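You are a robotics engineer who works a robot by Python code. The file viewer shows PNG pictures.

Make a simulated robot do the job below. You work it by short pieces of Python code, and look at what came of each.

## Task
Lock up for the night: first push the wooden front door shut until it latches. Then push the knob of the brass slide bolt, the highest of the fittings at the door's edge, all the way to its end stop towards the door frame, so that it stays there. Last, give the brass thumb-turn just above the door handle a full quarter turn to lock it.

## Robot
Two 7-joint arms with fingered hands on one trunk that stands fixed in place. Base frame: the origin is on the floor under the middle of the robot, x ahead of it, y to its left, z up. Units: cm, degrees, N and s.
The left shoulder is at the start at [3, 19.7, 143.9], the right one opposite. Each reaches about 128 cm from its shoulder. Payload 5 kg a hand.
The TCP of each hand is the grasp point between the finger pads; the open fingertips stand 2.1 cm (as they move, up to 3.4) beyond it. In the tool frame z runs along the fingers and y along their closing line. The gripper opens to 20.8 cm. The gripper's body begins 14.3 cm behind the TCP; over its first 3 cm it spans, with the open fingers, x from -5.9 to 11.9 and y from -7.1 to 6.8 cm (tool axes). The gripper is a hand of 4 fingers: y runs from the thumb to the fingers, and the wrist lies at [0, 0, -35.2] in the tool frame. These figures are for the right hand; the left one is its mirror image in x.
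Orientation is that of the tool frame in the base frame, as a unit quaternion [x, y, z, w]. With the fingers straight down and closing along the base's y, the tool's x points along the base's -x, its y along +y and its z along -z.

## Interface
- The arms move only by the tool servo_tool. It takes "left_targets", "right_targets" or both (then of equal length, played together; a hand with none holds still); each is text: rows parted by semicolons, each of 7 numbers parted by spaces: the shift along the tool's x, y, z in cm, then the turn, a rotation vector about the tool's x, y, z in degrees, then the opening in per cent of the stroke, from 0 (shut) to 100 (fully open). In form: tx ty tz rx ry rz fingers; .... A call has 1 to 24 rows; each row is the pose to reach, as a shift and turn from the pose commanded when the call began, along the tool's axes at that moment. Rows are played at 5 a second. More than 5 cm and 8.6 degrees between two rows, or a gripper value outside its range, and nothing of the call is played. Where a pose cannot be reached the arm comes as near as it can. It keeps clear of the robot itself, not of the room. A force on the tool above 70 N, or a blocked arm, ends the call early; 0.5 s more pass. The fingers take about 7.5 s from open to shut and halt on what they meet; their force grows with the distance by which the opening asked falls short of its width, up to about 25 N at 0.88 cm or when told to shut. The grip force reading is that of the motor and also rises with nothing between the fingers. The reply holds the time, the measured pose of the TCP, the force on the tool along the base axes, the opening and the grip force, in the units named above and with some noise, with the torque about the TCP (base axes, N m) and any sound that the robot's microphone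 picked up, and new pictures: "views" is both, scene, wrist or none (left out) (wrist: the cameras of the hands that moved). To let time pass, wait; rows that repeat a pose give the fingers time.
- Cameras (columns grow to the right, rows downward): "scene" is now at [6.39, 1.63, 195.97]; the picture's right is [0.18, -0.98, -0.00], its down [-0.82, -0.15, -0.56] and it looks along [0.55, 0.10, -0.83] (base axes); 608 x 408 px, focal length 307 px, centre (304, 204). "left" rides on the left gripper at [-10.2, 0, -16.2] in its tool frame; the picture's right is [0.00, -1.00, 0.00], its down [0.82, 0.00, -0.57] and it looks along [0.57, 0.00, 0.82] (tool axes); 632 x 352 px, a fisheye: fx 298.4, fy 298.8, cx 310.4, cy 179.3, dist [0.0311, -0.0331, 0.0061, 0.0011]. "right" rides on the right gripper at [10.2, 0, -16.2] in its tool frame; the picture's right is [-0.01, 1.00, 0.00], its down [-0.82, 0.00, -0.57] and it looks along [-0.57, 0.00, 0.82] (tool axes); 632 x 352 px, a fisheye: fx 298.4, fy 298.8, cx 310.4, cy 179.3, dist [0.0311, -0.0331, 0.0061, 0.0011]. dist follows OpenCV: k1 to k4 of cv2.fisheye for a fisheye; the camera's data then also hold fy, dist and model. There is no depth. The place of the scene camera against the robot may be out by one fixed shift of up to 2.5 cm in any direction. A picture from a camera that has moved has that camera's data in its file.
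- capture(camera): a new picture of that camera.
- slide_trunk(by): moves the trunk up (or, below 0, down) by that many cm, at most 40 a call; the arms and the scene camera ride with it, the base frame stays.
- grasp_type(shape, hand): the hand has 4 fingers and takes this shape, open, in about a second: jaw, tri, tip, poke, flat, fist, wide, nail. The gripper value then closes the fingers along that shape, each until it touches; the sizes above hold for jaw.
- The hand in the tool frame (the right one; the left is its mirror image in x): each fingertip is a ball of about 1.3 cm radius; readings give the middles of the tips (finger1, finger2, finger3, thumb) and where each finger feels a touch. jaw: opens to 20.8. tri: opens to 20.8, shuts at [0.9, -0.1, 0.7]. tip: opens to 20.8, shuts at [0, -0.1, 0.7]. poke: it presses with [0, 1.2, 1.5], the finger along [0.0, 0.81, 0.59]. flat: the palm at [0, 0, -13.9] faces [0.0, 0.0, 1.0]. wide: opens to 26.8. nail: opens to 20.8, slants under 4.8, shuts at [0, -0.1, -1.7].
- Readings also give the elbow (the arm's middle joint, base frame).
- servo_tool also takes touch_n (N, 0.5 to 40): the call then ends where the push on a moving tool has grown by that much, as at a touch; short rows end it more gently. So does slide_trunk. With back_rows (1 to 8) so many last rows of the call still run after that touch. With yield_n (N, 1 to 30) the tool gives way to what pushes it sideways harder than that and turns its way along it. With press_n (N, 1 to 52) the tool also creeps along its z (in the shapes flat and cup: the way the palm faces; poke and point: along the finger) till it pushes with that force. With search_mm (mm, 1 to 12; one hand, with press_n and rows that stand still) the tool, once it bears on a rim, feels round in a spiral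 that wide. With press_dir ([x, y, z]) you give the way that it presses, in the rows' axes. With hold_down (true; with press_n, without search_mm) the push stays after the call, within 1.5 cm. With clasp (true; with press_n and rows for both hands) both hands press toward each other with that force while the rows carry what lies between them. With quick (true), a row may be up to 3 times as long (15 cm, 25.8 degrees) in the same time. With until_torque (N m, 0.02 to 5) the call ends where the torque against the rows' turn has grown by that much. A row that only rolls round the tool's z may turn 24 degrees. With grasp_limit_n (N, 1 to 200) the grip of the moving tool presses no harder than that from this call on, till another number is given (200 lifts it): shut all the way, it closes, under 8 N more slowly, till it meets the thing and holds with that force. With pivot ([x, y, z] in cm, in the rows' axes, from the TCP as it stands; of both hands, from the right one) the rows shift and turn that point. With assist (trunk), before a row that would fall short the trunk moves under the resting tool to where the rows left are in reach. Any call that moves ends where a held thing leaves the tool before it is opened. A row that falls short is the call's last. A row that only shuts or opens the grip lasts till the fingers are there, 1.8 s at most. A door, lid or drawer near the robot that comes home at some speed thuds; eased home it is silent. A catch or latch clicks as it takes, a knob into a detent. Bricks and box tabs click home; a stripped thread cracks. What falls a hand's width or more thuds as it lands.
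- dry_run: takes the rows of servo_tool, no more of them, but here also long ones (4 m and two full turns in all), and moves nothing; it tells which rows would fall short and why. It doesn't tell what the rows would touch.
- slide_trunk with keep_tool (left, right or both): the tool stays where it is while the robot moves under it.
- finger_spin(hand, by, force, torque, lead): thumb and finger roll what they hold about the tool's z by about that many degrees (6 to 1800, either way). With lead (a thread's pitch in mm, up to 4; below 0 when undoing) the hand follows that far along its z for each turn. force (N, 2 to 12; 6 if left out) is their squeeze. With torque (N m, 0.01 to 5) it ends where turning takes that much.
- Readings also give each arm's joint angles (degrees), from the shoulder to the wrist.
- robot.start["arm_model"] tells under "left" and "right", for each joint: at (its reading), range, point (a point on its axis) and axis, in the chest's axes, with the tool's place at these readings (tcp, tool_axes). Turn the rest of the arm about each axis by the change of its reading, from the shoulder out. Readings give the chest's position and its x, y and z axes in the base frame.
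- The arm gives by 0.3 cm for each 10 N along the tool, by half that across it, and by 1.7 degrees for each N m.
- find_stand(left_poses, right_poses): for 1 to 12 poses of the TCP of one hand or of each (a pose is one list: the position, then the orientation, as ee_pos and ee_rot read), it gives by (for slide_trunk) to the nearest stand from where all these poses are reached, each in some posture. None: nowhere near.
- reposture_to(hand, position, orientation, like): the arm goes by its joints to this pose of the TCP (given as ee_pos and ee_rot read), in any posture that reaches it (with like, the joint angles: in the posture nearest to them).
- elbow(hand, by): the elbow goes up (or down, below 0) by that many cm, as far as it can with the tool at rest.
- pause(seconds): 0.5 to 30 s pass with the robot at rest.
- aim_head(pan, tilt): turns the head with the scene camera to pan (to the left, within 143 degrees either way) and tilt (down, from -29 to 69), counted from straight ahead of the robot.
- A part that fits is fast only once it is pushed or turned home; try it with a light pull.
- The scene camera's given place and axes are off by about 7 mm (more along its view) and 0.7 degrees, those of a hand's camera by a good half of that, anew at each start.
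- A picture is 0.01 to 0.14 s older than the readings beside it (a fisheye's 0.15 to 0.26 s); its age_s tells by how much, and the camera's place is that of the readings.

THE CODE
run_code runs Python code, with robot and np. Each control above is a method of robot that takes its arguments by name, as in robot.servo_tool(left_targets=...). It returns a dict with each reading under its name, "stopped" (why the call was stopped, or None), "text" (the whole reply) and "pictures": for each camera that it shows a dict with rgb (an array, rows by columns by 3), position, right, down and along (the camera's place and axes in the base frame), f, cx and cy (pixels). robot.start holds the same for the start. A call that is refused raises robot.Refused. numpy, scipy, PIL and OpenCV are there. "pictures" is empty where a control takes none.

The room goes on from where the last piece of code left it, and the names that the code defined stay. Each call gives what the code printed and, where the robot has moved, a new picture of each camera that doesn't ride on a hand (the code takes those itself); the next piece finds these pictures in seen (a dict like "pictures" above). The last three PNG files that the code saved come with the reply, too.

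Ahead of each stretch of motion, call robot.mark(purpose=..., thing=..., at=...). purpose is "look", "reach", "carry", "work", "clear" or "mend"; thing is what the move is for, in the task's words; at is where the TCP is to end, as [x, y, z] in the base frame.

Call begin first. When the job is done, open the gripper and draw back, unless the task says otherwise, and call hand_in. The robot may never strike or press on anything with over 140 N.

Request:
begin()

```text
The code runs in /workdir/runs/start0.
t: 0.0
left_ee_pos: [58.31, 29.43, 150.47]
left_ee_rot: [0.0, 1.0, 0.0, -0.002]
left_ft_force: [0.1, 0.9, 0.3]
left_ft_torque: [-0.03, 0.03, 0.0]
left_finger_gap: 20.82
left_finger_force: 0.1
left_shape: jaw
left_fingertips: [[-3.69, 11.7, 0.81], [0.06, 11.72, 0.79], [3.7, 11.7, 0.76], [0.0, -12.0, 0.65]]
left_joint angles: [-5.4, 7.9, 0.0, 92.8, -20.2, 81.7, 98.8]
left_elbow: [13.81, 34.81, 188.15]
right_ee_pos: [49.18, -25.44, 148.88]
right_ee_rot: [0.0, 1.0, 0.0, -0.001]
right_ft_force: [0.4, 0.1, -0.5]
right_ft_torque: [0.0, 0.01, 0.0]
right_finger_gap: 20.79
right_finger_force: 0.1
right_shape: jaw
right_fingertips: [[3.7, 11.54, 0.86], [0.01, 11.59, 0.92], [-3.71, 11.66, 0.91], [0.05, -11.85, 0.58]]
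right_joint angles: [1.0, -1.9, 11.3, 107.8, -19.8, 78.4, -75.0]
right_elbow: [5.35, -35.24, 189.14]
trunk travel left (down, up): [-29.2, 19.8]
chest position: [0.3, -0.05, 143.69]
chest axes: [[1.0, -0.0002, -0.0027], [0.0002, 1.0, -0.0002], [0.0027, 0.0002, 1.0]]
head pan, tilt: [10.3, 55.8]
at 0 s; pictures: scene
```

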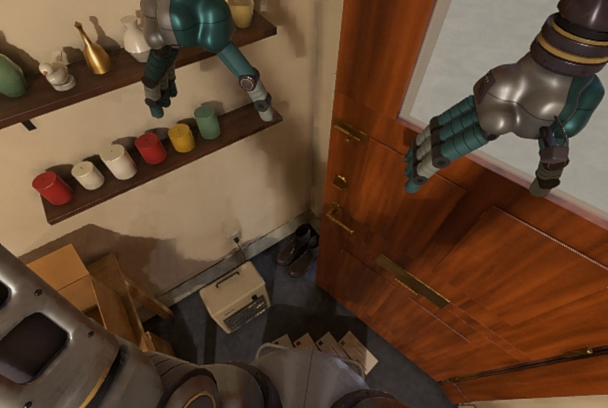

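```python
import json
s=robot.start
for k,v in s.items():
    if k not in('pictures','text'): print(k,v)
from PIL import Image
def save(p,name,scale=2,crop=None):
    im=Image.fromarray(np.asarray(p['rgb']).astype(np.uint8))
    if crop: im=im.crop(crop)
    im=im.resize((int(im.width*scale),int(im.height*scale)),Image.LANCZOS); im.save(name)
p=s['pictures']['scene']
print({k:v for k,v in p.items() if k!='rgb'})
save(p,'s0.png',2.5)
l=robot.capture(camera='left'); r=robot.capture(camera='right')
print(l.keys())
L0=l['pictures']['left'];R0=r['pictures']['right'];S0=p
print({k:v for k,v in L0.items() if k!='rgb'})
print({k:v for k,v in R0.items() if k!='rgb'})
save(L0,'l0.png');save(R0,'r0.png')
```

```text
stopped None
t 0.0
left_ee_pos [58.31, 29.43, 150.47]
left_ee_rot [0.0, 1.0, 0.0, -0.002]
left_ft_force [0.1, 0.9, 0.3]
left_ft_torque [-0.03, 0.03, 0.0]
left_finger_gap 20.82
left_finger_force 0.1
left_shape jaw
left_fingertips [[-3.69, 11.7, 0.81], [0.06, 11.72, 0.79], [3.7, 11.7, 0.76], [0.0, -12.0, 0.65]]
left_joint angles [-5.4, 7.9, 0.0, 92.8, -20.2, 81.7, 98.8]
left_elbow [13.81, 34.81, 188.15]
right_ee_pos [49.18, -25.44, 148.88]
right_ee_rot [0.0, 1.0, 0.0, -0.001]
right_ft_force [0.4, 0.1, -0.5]
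right_ft_torque [0.0, 0.01, 0.0]
right_finger_gap 20.79
right_finger_force 0.1
right_shape jaw
right_fingertips [[3.7, 11.54, 0.86], [0.01, 11.59, 0.92], [-3.71, 11.66, 0.91], [0.05, -11.85, 0.58]]
right_joint angles [1.0, -1.9, 11.3, 107.8, -19.8, 78.4, -75.0]
right_elbow [5.35, -35.24, 189.14]
trunk travel left (down, up) [-29.2, 19.8]
chest position [0.3, -0.05, 143.69]
chest axes [[1.0, -0.0002, -0.0027], [0.0002, 1.0, -0.0002], [0.0027, 0.0002, 1.0]]
head pan, tilt [10.3, 55.8]
arm_model {'left': {'at': [-5.44, 7.89, 0.01, 92.8, -20.19, 81.73, 98.79], 'range': [[-129.0, 129.0], [-84.0, 118.0], [-147.0, 147.0], [2.0, 147.0], [-164.0, 164.0], [-115.0, 115.0], [-172.0, 172.0]], 'point': [[2.66, 13.56, -16.54], [2.61, 19.66, 0.18], [4.54, 24.36, 13.61], [13.28, 34.73, 44.53], [27.89, 33.97, 46.56], [57.28, 29.43, 42.37], [57.31, 29.43, 35.37]], 'axis': [[-0.0025, 0.3427, 0.9394], [0.0958, 0.9352, -0.3409], [-0.1342, -0.3273, -0.9354], [0.096, 0.9352, -0.341], [-0.9786, 0.1514, 0.1396], [0.153, 0.9882, 0.0008], [-0.0044, -0.0002, 1.0]], 'slides': [False, False, False, False, False, False, False], 'tcp': [57.43, 29.44, 7.15], 'tool_axes': [[-1.0, 0.0002, -0.0044], [0.0002, 1.0, 0.0002], [0.0044, 0.0002, -1.0]]}, 'right': {'at': [1.01, -1.91, 11.27, 107.78, -19.78, 78.41, -75.02], 'range': [[-129.0, 129.0], [-84.0, 118.0], [-147.0, 147.0], [2.0, 147.0], [-164.0, 164.0], [-115.0, 115.0], [-172.0, 172.0]], 'point': [[2.66, -13.61, -16.54], [2.61, -19.71, 0.18], [2.09, -24.63, 13.65], [5.13, -35.42, 45.5], [19.66, -33.04, 46.7], [48.11, -25.44, 40.79], [48.14, -25.44, 33.79]], 'axis': [[0.0025, 0.3431, -0.9393], [0.0167, 0.9392, 0.3431], [-0.0359, -0.3423, 0.9389], [-0.1788, 0.9265, 0.331], [0.9473, 0.253, -0.1967], [-0.2583, 0.9661, -0.0009], [0.0044, 0.0002, -1.0]], 'slides':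 [False, False, False, False, False, False, False], 'tcp': [48.26, -25.44, 5.58], 'tool_axes': [[-1.0, 0.0002, -0.0044], [0.0002, 1.0, 0.0002], [0.0044, 0.0002, -1.0]]}}
{'position': array([  6.39,   1.63, 195.97]), 'right': array([ 1.790e-01, -9.838e-01, -3.000e-04]), 'down': array([-0.8152, -0.1481, -0.5599]), 'along': array([ 0.5508,  0.1005, -0.8286]), 'f': 307.2, 'cx': 304.0, 'cy': 204.0, 'age_s': 0.032}
dict_keys(['stopped', 'text', 'taken', 'pictures'])
{'position': array([ 68.51,  29.47, 166.65]), 'right': array([ 3.7e-03, -1.0e+00,  7.0e-04]), 'down': array([-0.8201, -0.0027,  0.5722]), 'along': array([-0.5722, -0.0027, -0.8201]), 'f': 298.4, 'cx': 310.4, 'cy': 179.3, 'fy': 298.8, 'dist': array([ 0.0311, -0.0331,  0.0061,  0.0011]), 'model': 'fisheye', 'age_s': 0.173}
{'position': array([ 38.87, -25.4 , 165.15]), 'right': array([ 0.004 ,  1.    , -0.0016]), 'down': array([ 0.8212, -0.0024,  0.5707]), 'along': array([ 0.5707, -0.0036, -0.8212]), 'f': 298.4, 'cx': 310.4, 'cy': 179.3, 'fy': 298.8, 'dist': array([ 0.0311, -0.0331,  0.0061,  0.0011]), 'model': 'fisheye', 'age_s': 0.188}
at 0 s; pictures: s0.png, l0.png, r0.png
```

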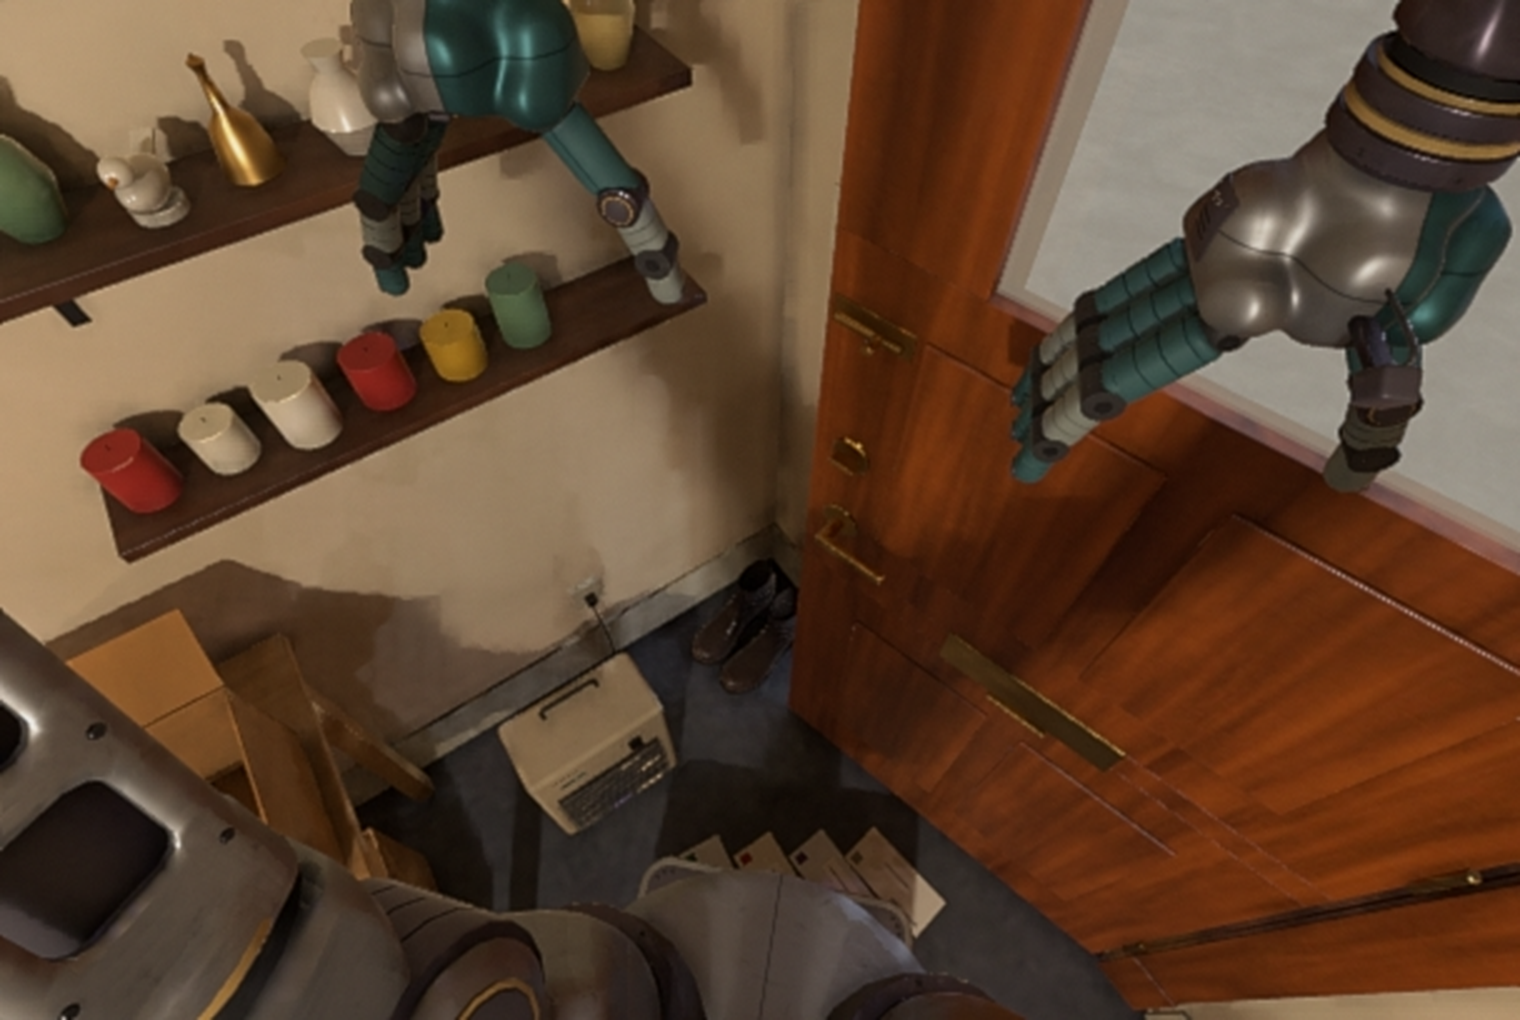

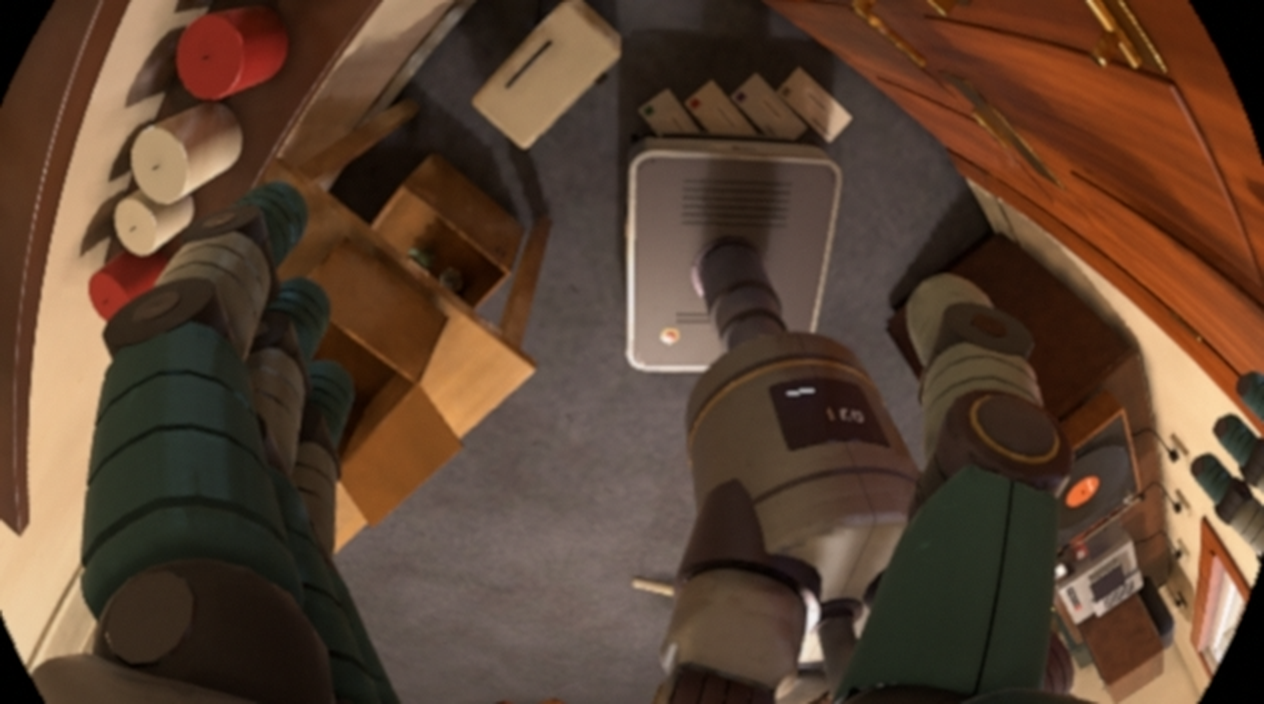

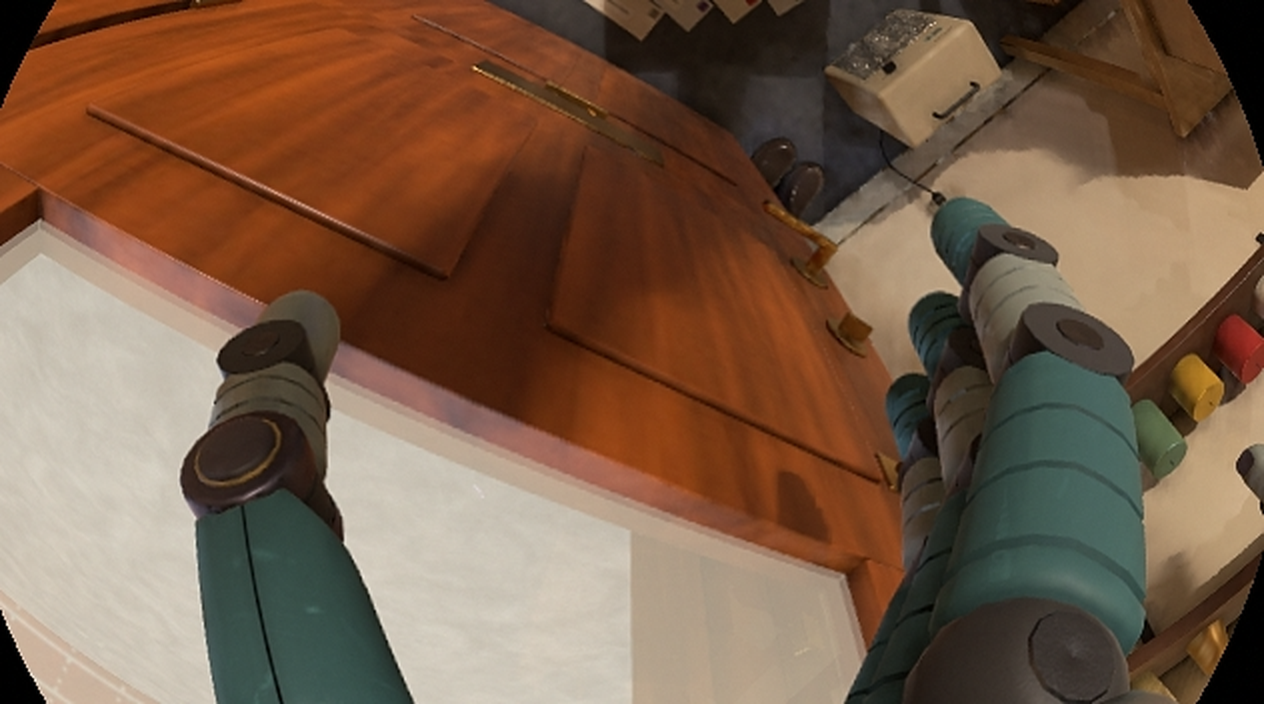

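```python
import cv2
from scipy.spatial.transform import Rotation as Rot
np.set_printoptions(precision=2,suppress=True)
def ray(p,u,v):
    if p.get('model')=='fisheye':
        K=np.array([[p['f'],0,p['cx']],[0,p['fy'],p['cy']],[0,0,1.]])
        xd=(u-p['cx'])/p['f'];yd=(v-p['cy'])/p['fy'];rd=np.hypot(xd,yd);k=p['dist'];th=rd
        for _ in range(30):
            f=th*(1+k[0]*th**2+k[1]*th**4+k[2]*th**6+k[3]*th**8)-rd
            th-=f/(1+3*k[0]*th**2+5*k[1]*th**4+7*k[2]*th**6+9*k[3]*th**8)
        c=np.array([np.sin(th)*xd/max(rd,1e-9),np.sin(th)*yd/max(rd,1e-9),np.cos(th)])
    else:
        c=np.array([(u-p['cx'])/p['f'],(v-p['cy'])/p['f'],1.])
    d=c[0]*np.array(p['right'])+c[1]*np.array(p['down'])+c[2]*np.array(p['along'])
    return np.array(p['position'],float),d/np.linalg.norm(d)
def proj(p,X):
    d=np.array(X,float)-p['position'];x,y,z=d@p['right'],d@p['down'],d@p['along']
    if p.get('model')=='fisheye':
        r=np.hypot(x,y);th=np.arctan2(r,z);k=p['dist'];rd=th*(1+k[0]*th**2+k[1]*th**4+k[2]*th**6+k[3]*th**8)
        return np.array([p['cx']+p['f']*rd*x/r,p['cy']+p['fy']*rd*y/r])
    return np.array([p['cx']+p['f']*x/z,p['cy']+p['f']*y/z])
def hit(p,u,v,P0,n):
    o,d=ray(p,u,v);n=np.array(n,float);return o+d*((np.array(P0)-o)@n)/(d@n)
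def tri(*rays):
    A=np.zeros((3,3));b=np.zeros(3)
    for o,d in rays:
        M=np.eye(3)-np.outer(d,d);A+=M;b+=M@o
    X=np.linalg.solve(A,b)
    return X,[round(float(np.linalg.norm(np.cross(X-o,d))),2) for o,d in rays]
Z=[0,0,1]
for n,(u,v) in dict(free=(792,708),mid=(950,835),hinge=(1100,958),frame=(1135,1005),corner=(775,555),wall=(430,765)).items():
    print(n,hit(S0,u/2.5,v/2.5,[0,0,0.5],Z))
print('thumb',tri(ray(S0,848/2.5,457/2.5),ray(R0,855/2,330/2)))
print('win corner',tri(ray(S0,995/2.5,295/2.5),ray(R0,866/2,558/2)))
print('handle end',tri(ray(S0,882/2.5,582/2.5),ray(R0,766/2,205/2),ray(L0,922/2,64/2)))
print('knob',tri(ray(S0,868/2.5,349/2.5),ray(L0,1101/2,58/2)))
print('panel',tri(ray(S0,1235/2.5,517/2.5),ray(R0,446/2,277/2)))
print('panel2',tri(ray(S0,1168/2.5,478/2.5),ray(R0,550/2,326/2)))
save(S0,'a.png',8,(310,100,390,250))
save(L0,'b.png',5,(400,0,632,110))
save(R0,'c.png',6,(360,80,480,270))
```

```text
free [76.32  5.91  0.5 ]
mid [ 52.27 -36.08   0.5 ]
hinge [ 32.53 -69.67   0.5 ]
frame [ 24.92 -76.47   0.5 ]
corner [121.33  18.11   0.5 ]
wall [45.55 92.98  0.5 ]
thumb (array([ 73.73,   1.26, 110.33]), [0.56, 0.56])
win corner (array([ 68.93, -10.3 , 144.79]), [0.61, 0.61])
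handle end (array([63.48, -7.07, 96.13]), [0.81, 0.7, 0.37])
knob (array([ 69.19,   0.98, 136.32]), [0.14, 0.14])
panel (array([ 53.98, -35.51, 135.24]), [0.07, 0.07])
panel2 (array([ 57.24, -29.61, 135.55]), [0.13, 0.13])
at 0 s; pictures: a.png, b.png, c.png
```

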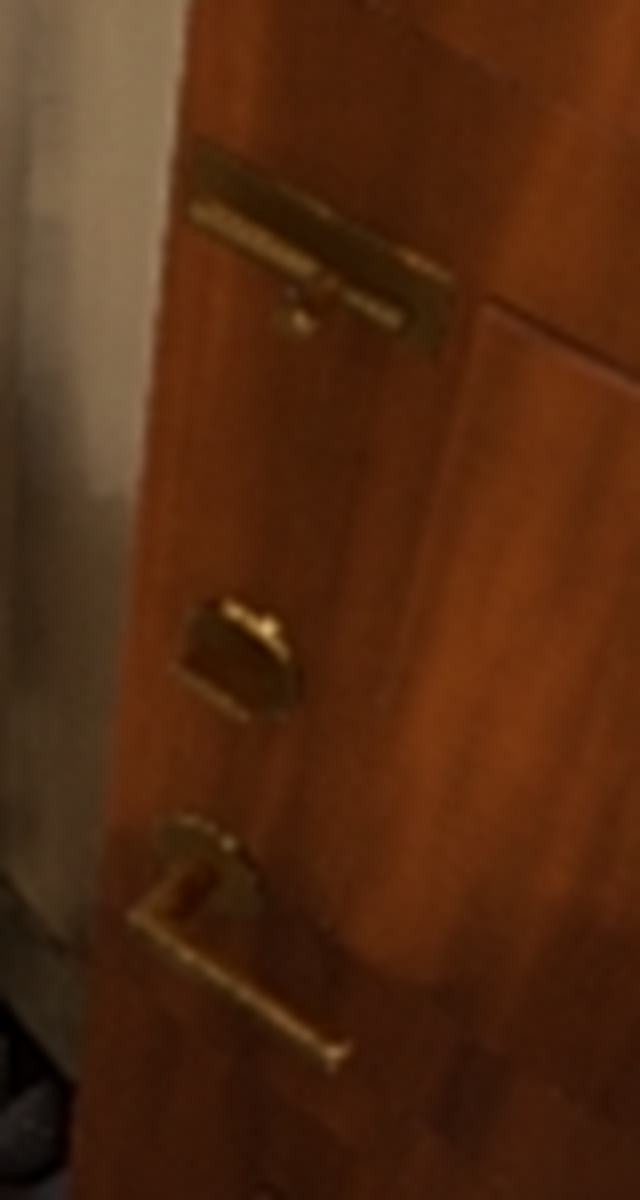

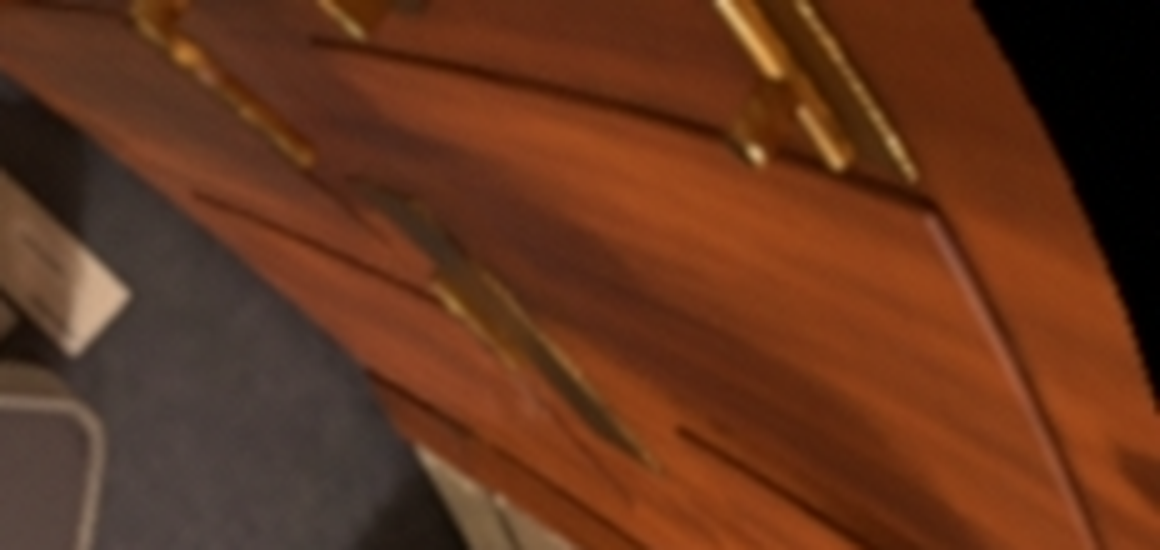

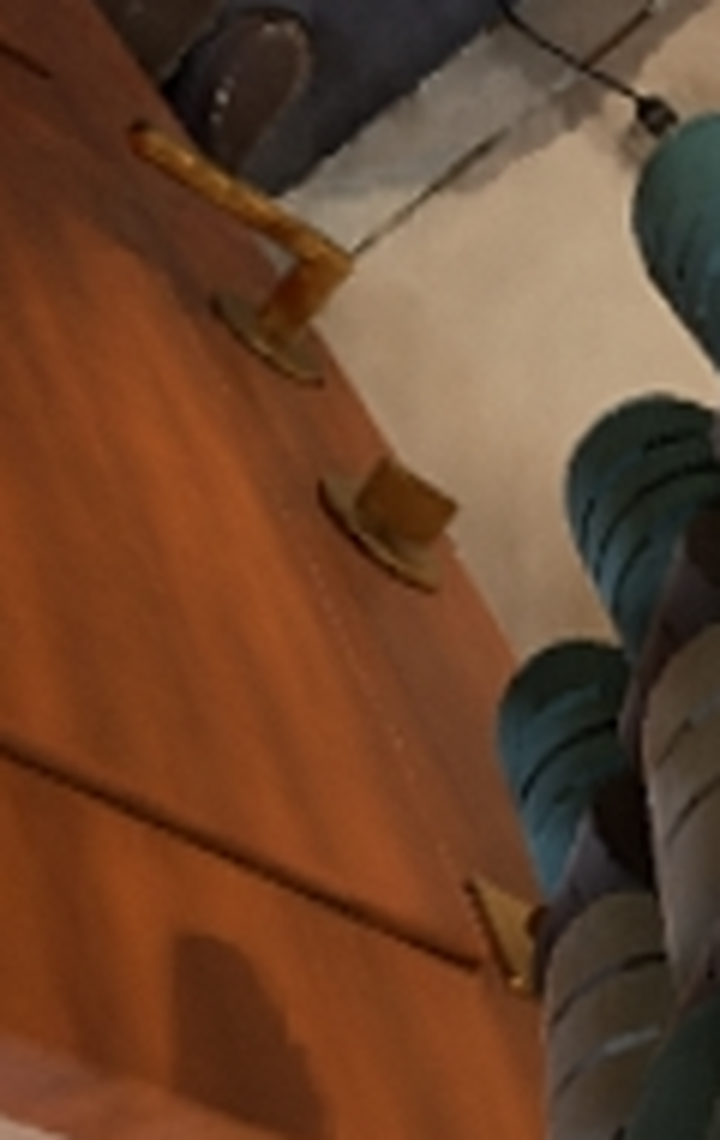

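```python
robot.mark(purpose="look",thing="wooden front door and its fittings",at=[58.3,29.4,150.5])
r=robot.aim_head(pan=-3,tilt=38)
print(r['text'])
S1=r['pictures']['scene'];save(S1,'s1.png',2.5)
print({k:v for k,v in S1.items() if k!='rgb'})
```

```text
t: 1.2
left_ee_pos: [58.29, 29.43, 150.44]
left_ee_rot: [0.0, 1.0, 0.0, -0.002]
left_ft_force: [0.3, -0.6, -1.1]
left_ft_torque: [-0.04, -0.03, -0.02]
left_finger_gap: 20.82
left_finger_force: 0.0
left_shape: jaw
left_fingertips: [[-3.69, 11.7, 0.81], [0.06, 11.72, 0.79], [3.7, 11.7, 0.76], [0.0, -12.0, 0.65]]
left_joint angles: [-5.4, 7.9, 0.0, 92.8, -20.2, 81.8, 98.8]
left_elbow: [13.91, 34.93, 188.05]
right_ee_pos: [49.19, -25.44, 148.87]
right_ee_rot: [0.0, 1.0, 0.0, -0.001]
right_ft_force: [-0.6, 0.3, -0.4]
right_ft_torque: [0.01, 0.0, 0.02]
right_finger_gap: 20.79
right_finger_force: 0.2
right_shape: jaw
right_fingertips: [[3.7, 11.54, 0.86], [0.01, 11.59, 0.92], [-3.71, 11.66, 0.91], [0.05, -11.85, 0.58]]
right_joint angles: [1.0, -1.9, 11.3, 107.7, -19.8, 78.5, -75.0]
right_elbow: [6.02, -35.56, 189.48]
trunk travel left (down, up): [-29.2, 19.8]
chest position: [0.29, -0.04, 143.69]
chest axes: [[1.0, 0.0, -0.0027], [0.0, 1.0, -0.0001], [0.0027, 0.0001, 1.0]]
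head pan, tilt: [-3.0, 37.9]
{'position': array([  8.77,  -0.56, 199.15]), 'right': array([-0.05, -1.  ,  0.  ]), 'down': array([-0.62,  0.03, -0.79]), 'along': array([ 0.79, -0.04, -0.62]), 'f': 307.2, 'cx': 304.0, 'cy': 204.0, 'age_s': 0.041}
at 1 s; pictures: scene, s1.png
```

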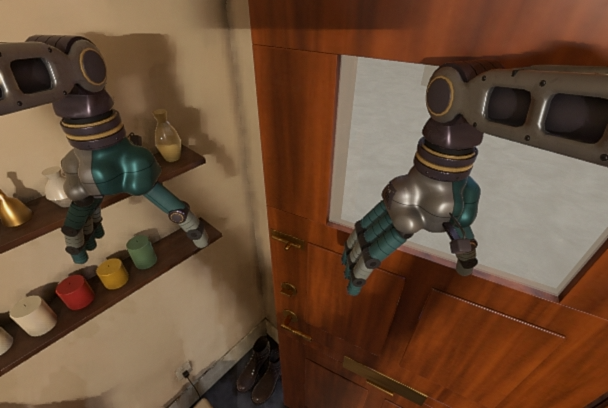

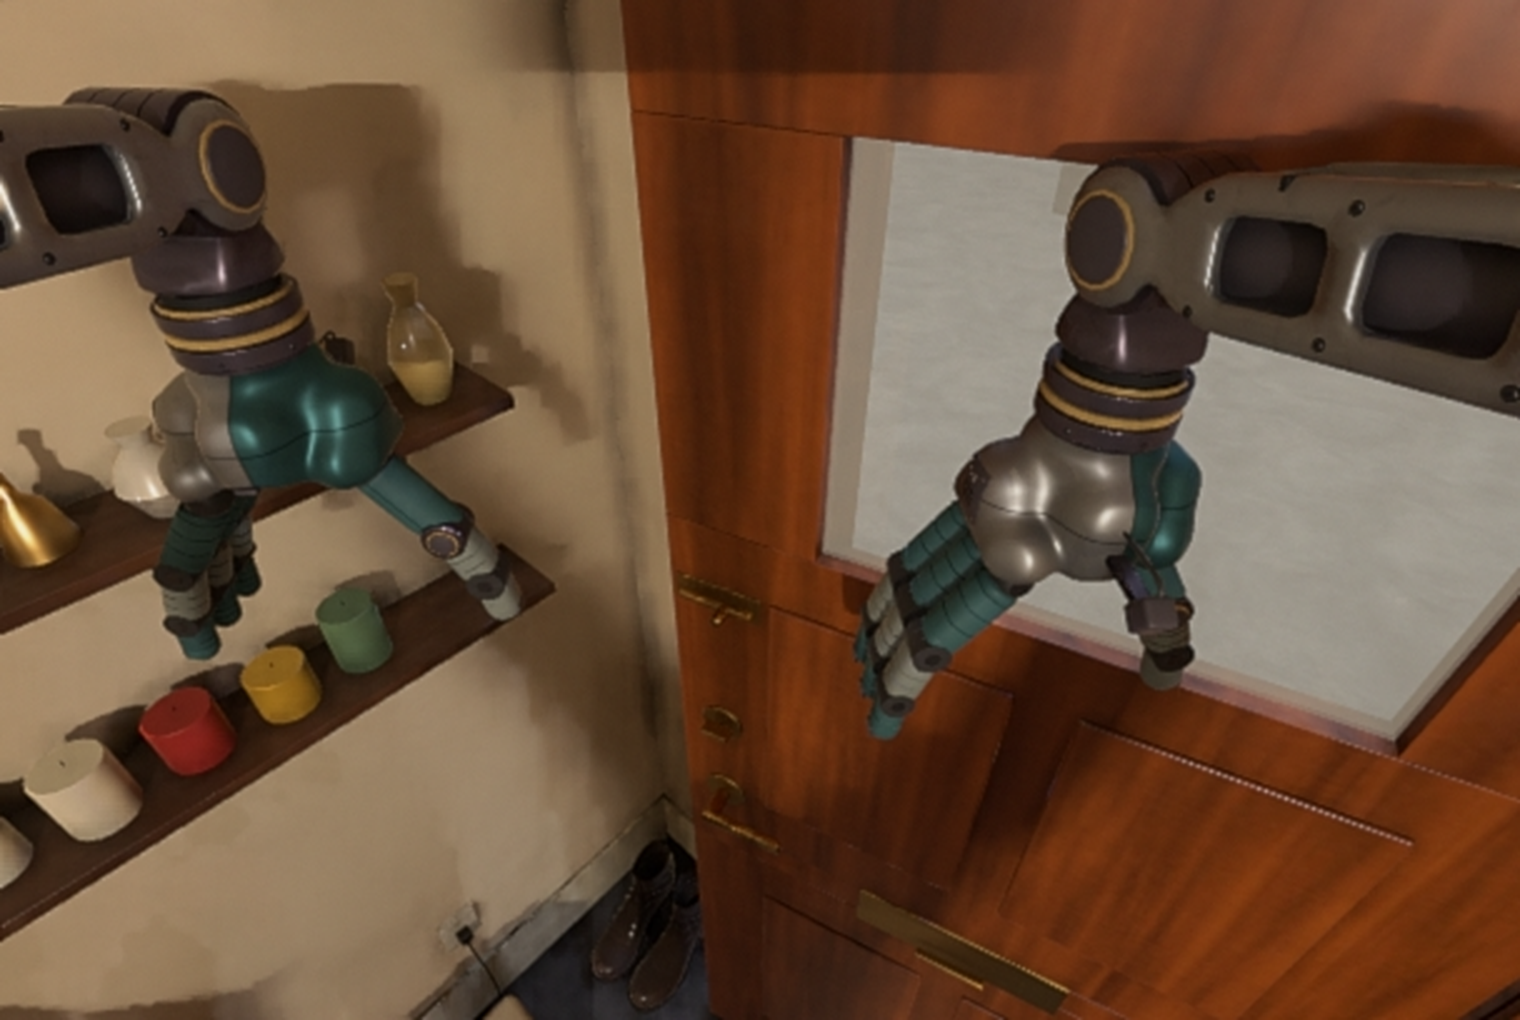

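```python
print('candle',tri(ray(S0,365/2.5,355/2.5),ray(L0,205/2,58/2)))
print('candle w',tri(ray(S0,281/2.5,382/2.5),ray(L0,157/2,166/2)))
nw=np.array([1,1,0])/2**.5
for n,(u,v) in dict(upback=(640,30),lowback=(100,485)).items():
    X=hit(S0,u/2.5,v/2.5,nw*99.5,nw);print(n,X)
    if n=='upback':
        Y=hit(S0,690/2.5,68/2.5,X,Z);print(Y,Y@nw)
    else:
        Y=hit(S0,122/2.5,552/2.5,X,Z);print(Y,Y@nw)
        Y=hit(S0,705/2.5,292/2.5,X,Z);print(Y,Y@nw)
AM=robot.start['arm_model']
def fk(hand,q,chest=np.array([0.3,-0.05,143.69]),CA=np.array(robot.start['chest axes'])):
    m=AM[hand];R=np.eye(3);t=np.zeros(3);pts=[]
    for i in range(7):
        p=np.array(m['point'][i]);a=np.array(m['axis'][i]);a=a/np.linalg.norm(a)
        pts.append(R@p+t)
        Ri=Rot.from_rotvec(a*np.radians(q[i]-m['at'][i])).as_matrix()
        t=t+R@(p-Ri@p);R=R@Ri
    P=R@np.array(m['tcp'])+t;T=R@np.array(m['tool_axes']).T
    return chest+CA.T@P,CA.T@T,[chest+CA.T@p for p in pts]
def toolR(yaw,pitch=0,roll=0):
    # z horizontal along yaw, pitched down by pitch; x down at roll 0
    R0=np.array([[0,0,1],[0,1,0],[-1,0,0.]])
    return Rot.from_euler('z',yaw,degrees=True)*Rot.from_euler('y',pitch,degrees=True)*Rot.from_matrix(R0)*Rot.from_euler('z',roll,degrees=True)
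def rows(P0,Rc,poses):
    out=[]
    for P,R,g in poses:
        d=Rc.inv().apply(np.array(P)-P0);rv=(Rc.inv()*R).as_rotvec(degrees=True)
        out.append(' '.join('%.3f'%x for x in [*d,*rv,g]))
    return '; '.join(out)
cmdP=np.array([58.3,29.43,150.46]);cmdR=Rot.from_quat([0,1,0,-0.002])
H=np.array([33.5,-70.5,0])
def door(ang,s,off,z):
    a=np.radians(ang);u=np.array([np.cos(a),np.sin(a),0]);n=np.array([np.sin(a),-np.cos(a),0])
    return H+u*s-n*off+np.array([0,0,z])
def indoor(ang,X):
    a=np.radians(ang);u=np.array([np.cos(a),np.sin(a),0]);n=np.array([np.sin(a),-np.cos(a),0])
    return np.array([(X-H)@u,-(X-H)@n,X[2]])
for n,X in dict(thumb=[73.73,1.26,110.33],win=[68.93,-10.3,144.79],hend=[63.48,-7.07,96.13],knob=[69.19,0.98,136.32],p=[53.98,-35.51,135.24],p2=[57.24,-29.61,135.55],free=[76.32,5.91,0]).items(): print(n,indoor(60,np.array(X)))
poses=[(door(60,68,5,129),toolR(-32,10),100),(door(45,68,0,129),toolR(-45,10),100),(door(45,82,3,136),toolR(-45,10),100),(door(45,81,3,110),toolR(-45,0,0),100)]
print(robot.dry_run(left_targets=rows(cmdP,cmdR,poses))['text'])
for rl in (90,-90):
    d=robot.dry_run(left_targets=rows(cmdP,cmdR,poses+[(door(45,81,3,110),toolR(-45,0,rl),100)]));print(rl,d)
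```

```text
candle (array([ 67.46,  62.88, 125.26]), [1.23, 1.23])
candle w (array([ 59.72,  69.2 , 126.98]), [1.25, 1.25])
upback [105.72  35.   149.92]
[ 97.67  26.68 149.92] 87.92782612508017
lowback [ 47.28  93.43 117.75]
[ 38.95  84.47 117.75] 87.26761812193276
[ 96.26  26.51 117.75] 86.81147436742495
thumb [ 82.26   1.04 110.33]
win [ 69.85  -0.58 144.79]
hend [69.92  5.75 96.13]
knob [ 79.75   4.83 136.32]
p [ 40.54  -0.24 135.24]
p2 [ 47.28  -0.11 135.55]
free [87.58  1.12  0.  ]
left hand would fall short: row 1, 2, 4 (row 1: joint 4 at its end (1 is at the shoulder); short by 13.8 cm and 27.0 degrees; another posture of the arm reaches the last pose; with assist the robot looks for a place from which the rows are in reach)
left fingertips at the last pose, as now bent (base frame): [[97.4, -3.4, 114.0], [97.4, -3.4, 110.3], [97.5, -3.4, 106.6], [80.5, -20.0, 110.2]]
90 {'stopped': None, 'text': 'left hand would fall short: row 1, 2, 4, 5 (row 1: joint 4 at its end (1 is at the shoulder); short by 13.8 cm and 27.0 degrees; another posture of the arm reaches the last pose; with assist the robot looks for a place from which the rows are in reach)\nleft fingertips at the last pose, as now bent (base frame): [[86.5, -14.3, 121.9], [89.1, -11.6, 121.9], [91.7, -9.0, 122.0], [89.1, -11.5, 98.2]]', 'left hand would fall short': 'row 1, 2, 4, 5 (row 1: joint 4 at its end (1 is at the shoulder); short by 13.8 cm and 27.0 degrees; another posture of the arm reaches the last pose; with assist the robot looks for a place from which the rows are in reach)', 'left fingertips at the last pose, as now bent (base frame)': [[86.5, -14.3, 121.9], [89.1, -11.6, 121.9], [91.7, -9.0, 122.0], [89.1, -11.5, 98.2]], 'pictures': {}}
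-90 {'stopped': None, 'text': 'left hand would fall short: row 1, 2, 4, 5 (row 1: joint 4 at its end (1 is at the shoulder); short by 13.8 cm and 27.0 degrees; another posture of the arm reaches the last pose; with assist the robot looks for a place from which the rows are in reach)\nleft fingertips at the last pose, as now bent (base frame): [[91.8, -9.0, 98.6], [89.2, -11.6, 98.5], [86.6, -14.3, 98.5], [89.0, -11.5, 122.2]]', 'left hand would fall short': 'row 1, 2, 4, 5 (row 1: joint 4 at its end (1 is at the shoulder); short by 13.8 cm and 27.0 degrees; another posture of the arm reaches the last pose; with assist the robot looks for a place from which the rows are in reach)', 'left fingertips at the last pose, as now bent (base frame)': [[91.8, -9.0, 98.6], [89.2, -11.6, 98.5], [86.6, -14.3, 98.5], [89.0, -11.5, 122.2]], 'pictures': {}}
at 1 s; pictures: scene
```

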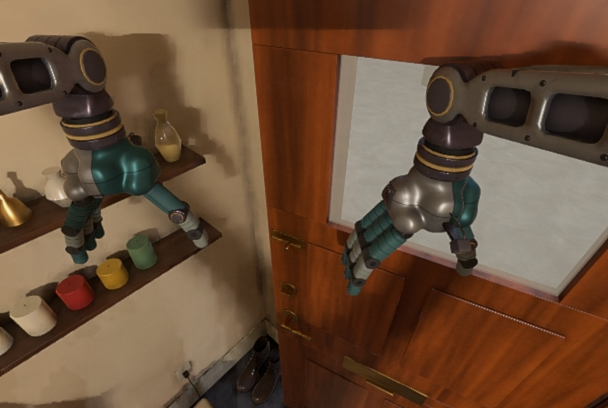

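```python
from scipy.optimize import least_squares
def ik(hand,P,R,q0,dz=0,w=0.02):
    m=AM[hand];lo,hi=np.array(m['range']).T
    ch=np.array([0.3,-0.05,143.69+dz])
    def f(q):
        p,T,_=fk(hand,q,ch)
        return np.r_[p-P,0.5*(Rot.from_matrix(T)*R.inv()).as_rotvec(degrees=True),w*(q-q0)]
    s=least_squares(f,np.clip(q0,lo+1,hi-1),bounds=(lo,hi))
    return s.x,np.linalg.norm(s.fun[:6]),fk(hand,s.x,ch)[2][3]
def family(hand,P,R,dz=0,n=25):
    rng=np.random.default_rng(0);lo,hi=np.array(AM[hand]['range']).T;out=[]
    for i in range(n):
        q,e,el=ik(hand,P,R,rng.uniform(lo*0.7,hi*0.7),dz,0.002)
        if e<0.2: out.append((q,el,min((q-lo).min(),(hi-q).min())))
    out.sort(key=lambda o:-o[1][2])
    for q,el,mg in out: print(np.round(q),np.round(el),round(mg),'wall',round(el@nw))
print('push start');family('left',door(60,72,4,129),toolR(-32,35))
print('thumb');family('left',door(45,82,3,110),toolR(-45,0))
```

```text
push start
[-37.  25. -22. 139. -13. -30.  85.] [ 23.  22. 187.] 8 wall 32
[115. -37. 124. 139. -35. -38. 117.] [ 19.   8. 187.] 8 wall 19
[-16.  23.   0. 139.   0. -29.  66.] [ 25.  28. 186.] 8 wall 37
[-12.  23.   5. 139.   3. -29.  62.] [ 25.  29. 185.] 8 wall 39
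[ -4.  24.  15. 139.   8. -29.  55.] [ 26.  32. 184.] 8 wall 41
[  1.  25.  20. 139.  12. -30.  50.] [ 27.  33. 183.] 8 wall 42
[  2.  25.  21. 139.  12. -30.  49.] [ 27.  33. 183.] 8 wall 42
[  7.  26.  27. 139.  16. -30.  45.] [ 27.  35. 182.] 8 wall 44
[   7.   26.   27.  139. -164.   30. -136.] [ 27.  35. 182.] 0 wall 44
[   8.   26.   27.  139. -164.   31. -136.] [ 27.  35. 182.] 0 wall 44
[ 10.  26.  30. 139.  18. -31.  42.] [ 28.  36. 182.] 8 wall 45
[  10.   27.   30.  139. -162.   31. -139.] [ 28.  36. 182.] 2 wall 45
[ 10.  27.  30. 139.  18. -31.  41.] [ 28.  36. 182.] 8 wall 45
[ 11.  27.  31. 139.  19. -31.  41.] [ 28.  36. 182.] 8 wall 45
[  31.   37.   55.  139. -145.   38. -164.] [ 31.  44. 174.] 8 wall 53
[ 99. -70.  97. 139. 132.  64. -27.] [ 15. -16. 174.] 8 wall -1
[ 36.  42.  62. 139.  39. -42.   9.] [ 32.  47. 171.] 8 wall 56
[ 38.  44.  64. 139.  40. -43.   6.] [ 33.  48. 169.] 8 wall 57
[ 41.  50.  70. 139.  43. -48.  -2.] [ 34.  50. 164.] 8 wall 59
[ 43.  55.  73. 139.  45. -52.  -7.] [ 35.  52. 160.] 8 wall 61
[  45.   60.   77.  139. -134.   56.  168.] [ 36.  53. 156.] 4 wall 62
[ 45.  60.  77. 139.  46. -56. -12.] [ 36.  53. 156.] 8 wall 62
thumb
[-17.  81. -30.  91. 146.  85. -74.] [ 49.  10. 151.] 18 wall 42
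[  3.  75.  -5.  92. -50. -70.  89.] [ 50.  25. 151.] 43 wall 53
[  6.  75.   0.  91. 127.  67. -93.] [ 50.  27. 150.] 37 wall 55
[ 11.  75.   6.  92. -56. -64.  84.] [ 49.  30. 149.] 43 wall 57
[ 19.  77.  16.  92. -61. -56.  78.] [ 48.  36. 146.] 41 wall 59
[ 20.  77.  18.  92. -62. -55.  78.] [ 48.  36. 145.] 41 wall 60
[  21.   77.   19.   91.  117.   54. -103.] [ 48.  37. 145.] 41 wall 60
[ 28.  80.  29.  92. -67. -46.  73.] [ 46.  41. 141.] 38 wall 61
[  31.   82.   32.   91.  111.   43. -109.] [ 45.  42. 139.] 36 wall 62
[ 33.  83.  35.  92. -70. -41.  70.] [ 44.  43. 138.] 35 wall 62
[ 37.  86.  40.  92. -73. -37.  67.] [ 43.  44. 135.] 32 wall 62
[ 37.  86.  41.  92. -73. -36.  67.] [ 43.  45. 134.] 32 wall 62
[  39.   88.   43.   91.  106.   34. -114.] [ 42.  45. 133.] 30 wall 62
[  40.   90.   46.   91.  104.   31. -116.] [ 41.  46. 132.] 28 wall 62
[ 41.  90.  47.  92. -76. -30.  64.] [ 41.  46. 131.] 28 wall 61
[  47.   97.   55.   91.   99.   21. -120.] [ 38.  47. 125.] 21 wall 60
[ 48.  99.  58.  92. -82. -18.  58.] [ 37.  47. 123.] 19 wall 59
at 1 s; pictures: none, as the robot has not moved
```

```python
from scipy.spatial.transform import Slerp
Ppre=door(60,70,5.5,127);Rpre=toolR(-35,35)
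robot.mark(purpose="reach",thing="wooden front door",at=list(map(float,Ppre)))
r=robot.grasp_type(shape='fist',hand='left')
def show(r):
    for line in r['text'].split('\n'):
        if not line.startswith(('right_','chest axes','head pan','trunk travel')): print(line)
    print('stopped:',r['stopped'])
show(r)
def ease(n):
    t=np.arange(1,n+1)/n;return t*t*(3-2*t)
def path(P0,R0,P1,R1,n,g0=100,g1=None,via=None):
    g1=g0 if g1 is None else g1
    sl=Slerp([0,1],Rot.concatenate([R0,R1]));out=[]
    for s in ease(n):
        P=P0+(P1-P0)*s if via is None else (1-s)**2*P0+2*s*(1-s)*np.array(via)+s*s*P1
        out.append((P,sl(min(s,1)),g0+(g1-g0)*s))
    return out
pl=path(cmdP,cmdR,Ppre,Rpre,16,via=[58,12,134])
print(robot.dry_run(left_targets=rows(cmdP,cmdR,pl))['text'])
q=np.array(r['left_joint angles'])
for P,R,g in pl[::3]:
    q,e,el=ik('left',P,R,q);print(np.round(q),round(e,2),np.round(el),indoor(60,P))
L1=robot.capture(camera='left')['pictures']['left'];save(L1,'l.png')
```

```text
t: 2.8
left_ee_pos: [58.28, 29.42, 150.44]
left_ee_rot: [0.0, 1.0, -0.002, 0.0]
left_ft_force: [-0.5, 0.6, -0.5]
left_ft_torque: [-0.02, 0.02, 0.0]
left_finger_gap: 0.01
left_finger_force: 0.1
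left_shape: fist
left_fingertips: [[-3.61, -6.62, -15.24], [-0.05, 0.12, 1.22], [3.7, -6.78, -15.45], [0.03, -1.45, -0.09]]
left_joint angles: [-5.4, 7.9, 0.0, 92.7, -20.0, 81.7, 98.6]
left_elbow: [13.91, 34.93, 188.05]
chest position: [0.28, -0.05, 143.69]
stopped: None
every row is in reach
left fingertips at the last pose, as now bent (base frame): [[51.3, -6.6, 138.8], [64.5, -7.6, 126.4], [47.6, -4.2, 132.9], [62.7, -8.3, 127.2]]
[ -5.   8.   0.  93. -20.  81.  99.] 0.0 [ 14.  35. 188.] [ 98.6   28.3  150.09]
[ -6.   4.   1. 105. -20.  66.  99.] 0.03 [ 11.  35. 189.] [ 94.22  25.7  145.55]
[ -8.   2.   3. 123. -22.  39.  99.] 0.05 [  9.  35. 189.] [ 86.8   20.6  138.64]
[-21.   7.  -8. 136. -42.   8. 115.] 0.39 [ 13.  33. 189.] [ 78.82  14.09 132.38]
[-39.  21. -26. 141. -20. -23.  90.] 0.18 [ 20.  24. 189.] [ 72.54   8.13 128.37]
[-39.  27. -25. 141. -19. -34.  88.] 0.02 [ 24.  20. 187.] [ 70.    5.5 127. ]
at 3 s; pictures: scene, l.png
```

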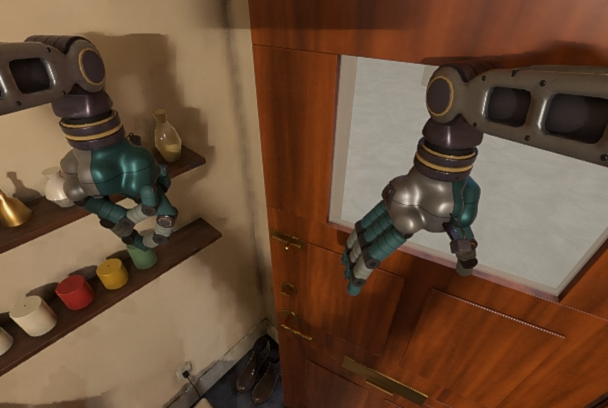

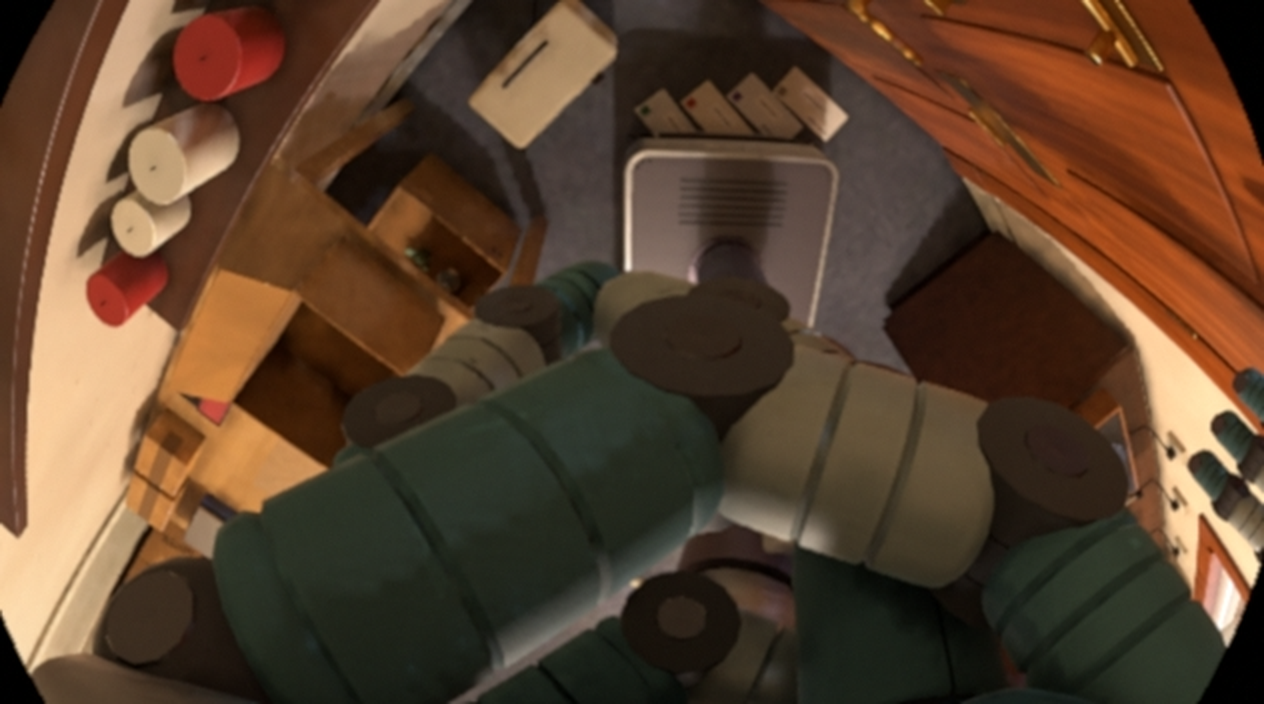

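```python
def go(poses,**kw):
    global cmdP,cmdR
    kw.setdefault('views','wrist')
    r=robot.servo_tool(left_targets=rows(cmdP,cmdR,poses),**kw)
    if r['stopped'] is None and not any(k in kw for k in('press_n','yield_n')):
        cmdP,cmdR=np.array(poses[-1][0]),poses[-1][1]
    else:
        cmdP,cmdR=np.array(r['left_ee_pos']),Rot.from_quat(r['left_ee_rot'])
    show(r)
    print('err',np.array(r['left_ee_pos'])-poses[-1][0],(Rot.from_quat(r['left_ee_rot'])*poses[-1][1].inv()).as_rotvec(degrees=True))
    return r
r=go(pl)
L2=robot.capture(camera='left')['pictures']['left'];save(L2,'l.png')
R2=robot.capture(camera='right')['pictures']['right'];save(R2,'r.png')
```

```text
t: 8.8
left_ee_pos: [63.59, -7.14, 127.27]
left_ee_rot: [0.267, 0.845, -0.14, 0.441]
left_ft_force: [-0.4, -0.1, 0.0]
left_ft_torque: [0.01, -0.05, -0.04]
left_finger_gap: 0.01
left_finger_force: 0.0
left_shape: fist
left_fingertips: [[-3.61, -6.62, -15.24], [0.07, -0.58, 0.9], [3.7, -6.78, -15.45], [-0.03, -2.16, -0.35]]
left_joint angles: [-52.4, 30.4, -40.2, 142.2, -26.6, -37.5, 100.1]
left_elbow: [21.76, 14.62, 187.84]
left joints allow a turn about the tool's z of: [180.0, -230.0]
chest position: [0.45, -0.09, 143.71]
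stopped: None
err [-0.15 -0.01  0.27] [-0.13 -0.08 -0.1 ]
at 9 s; pictures: scene, l.png, r.png
```

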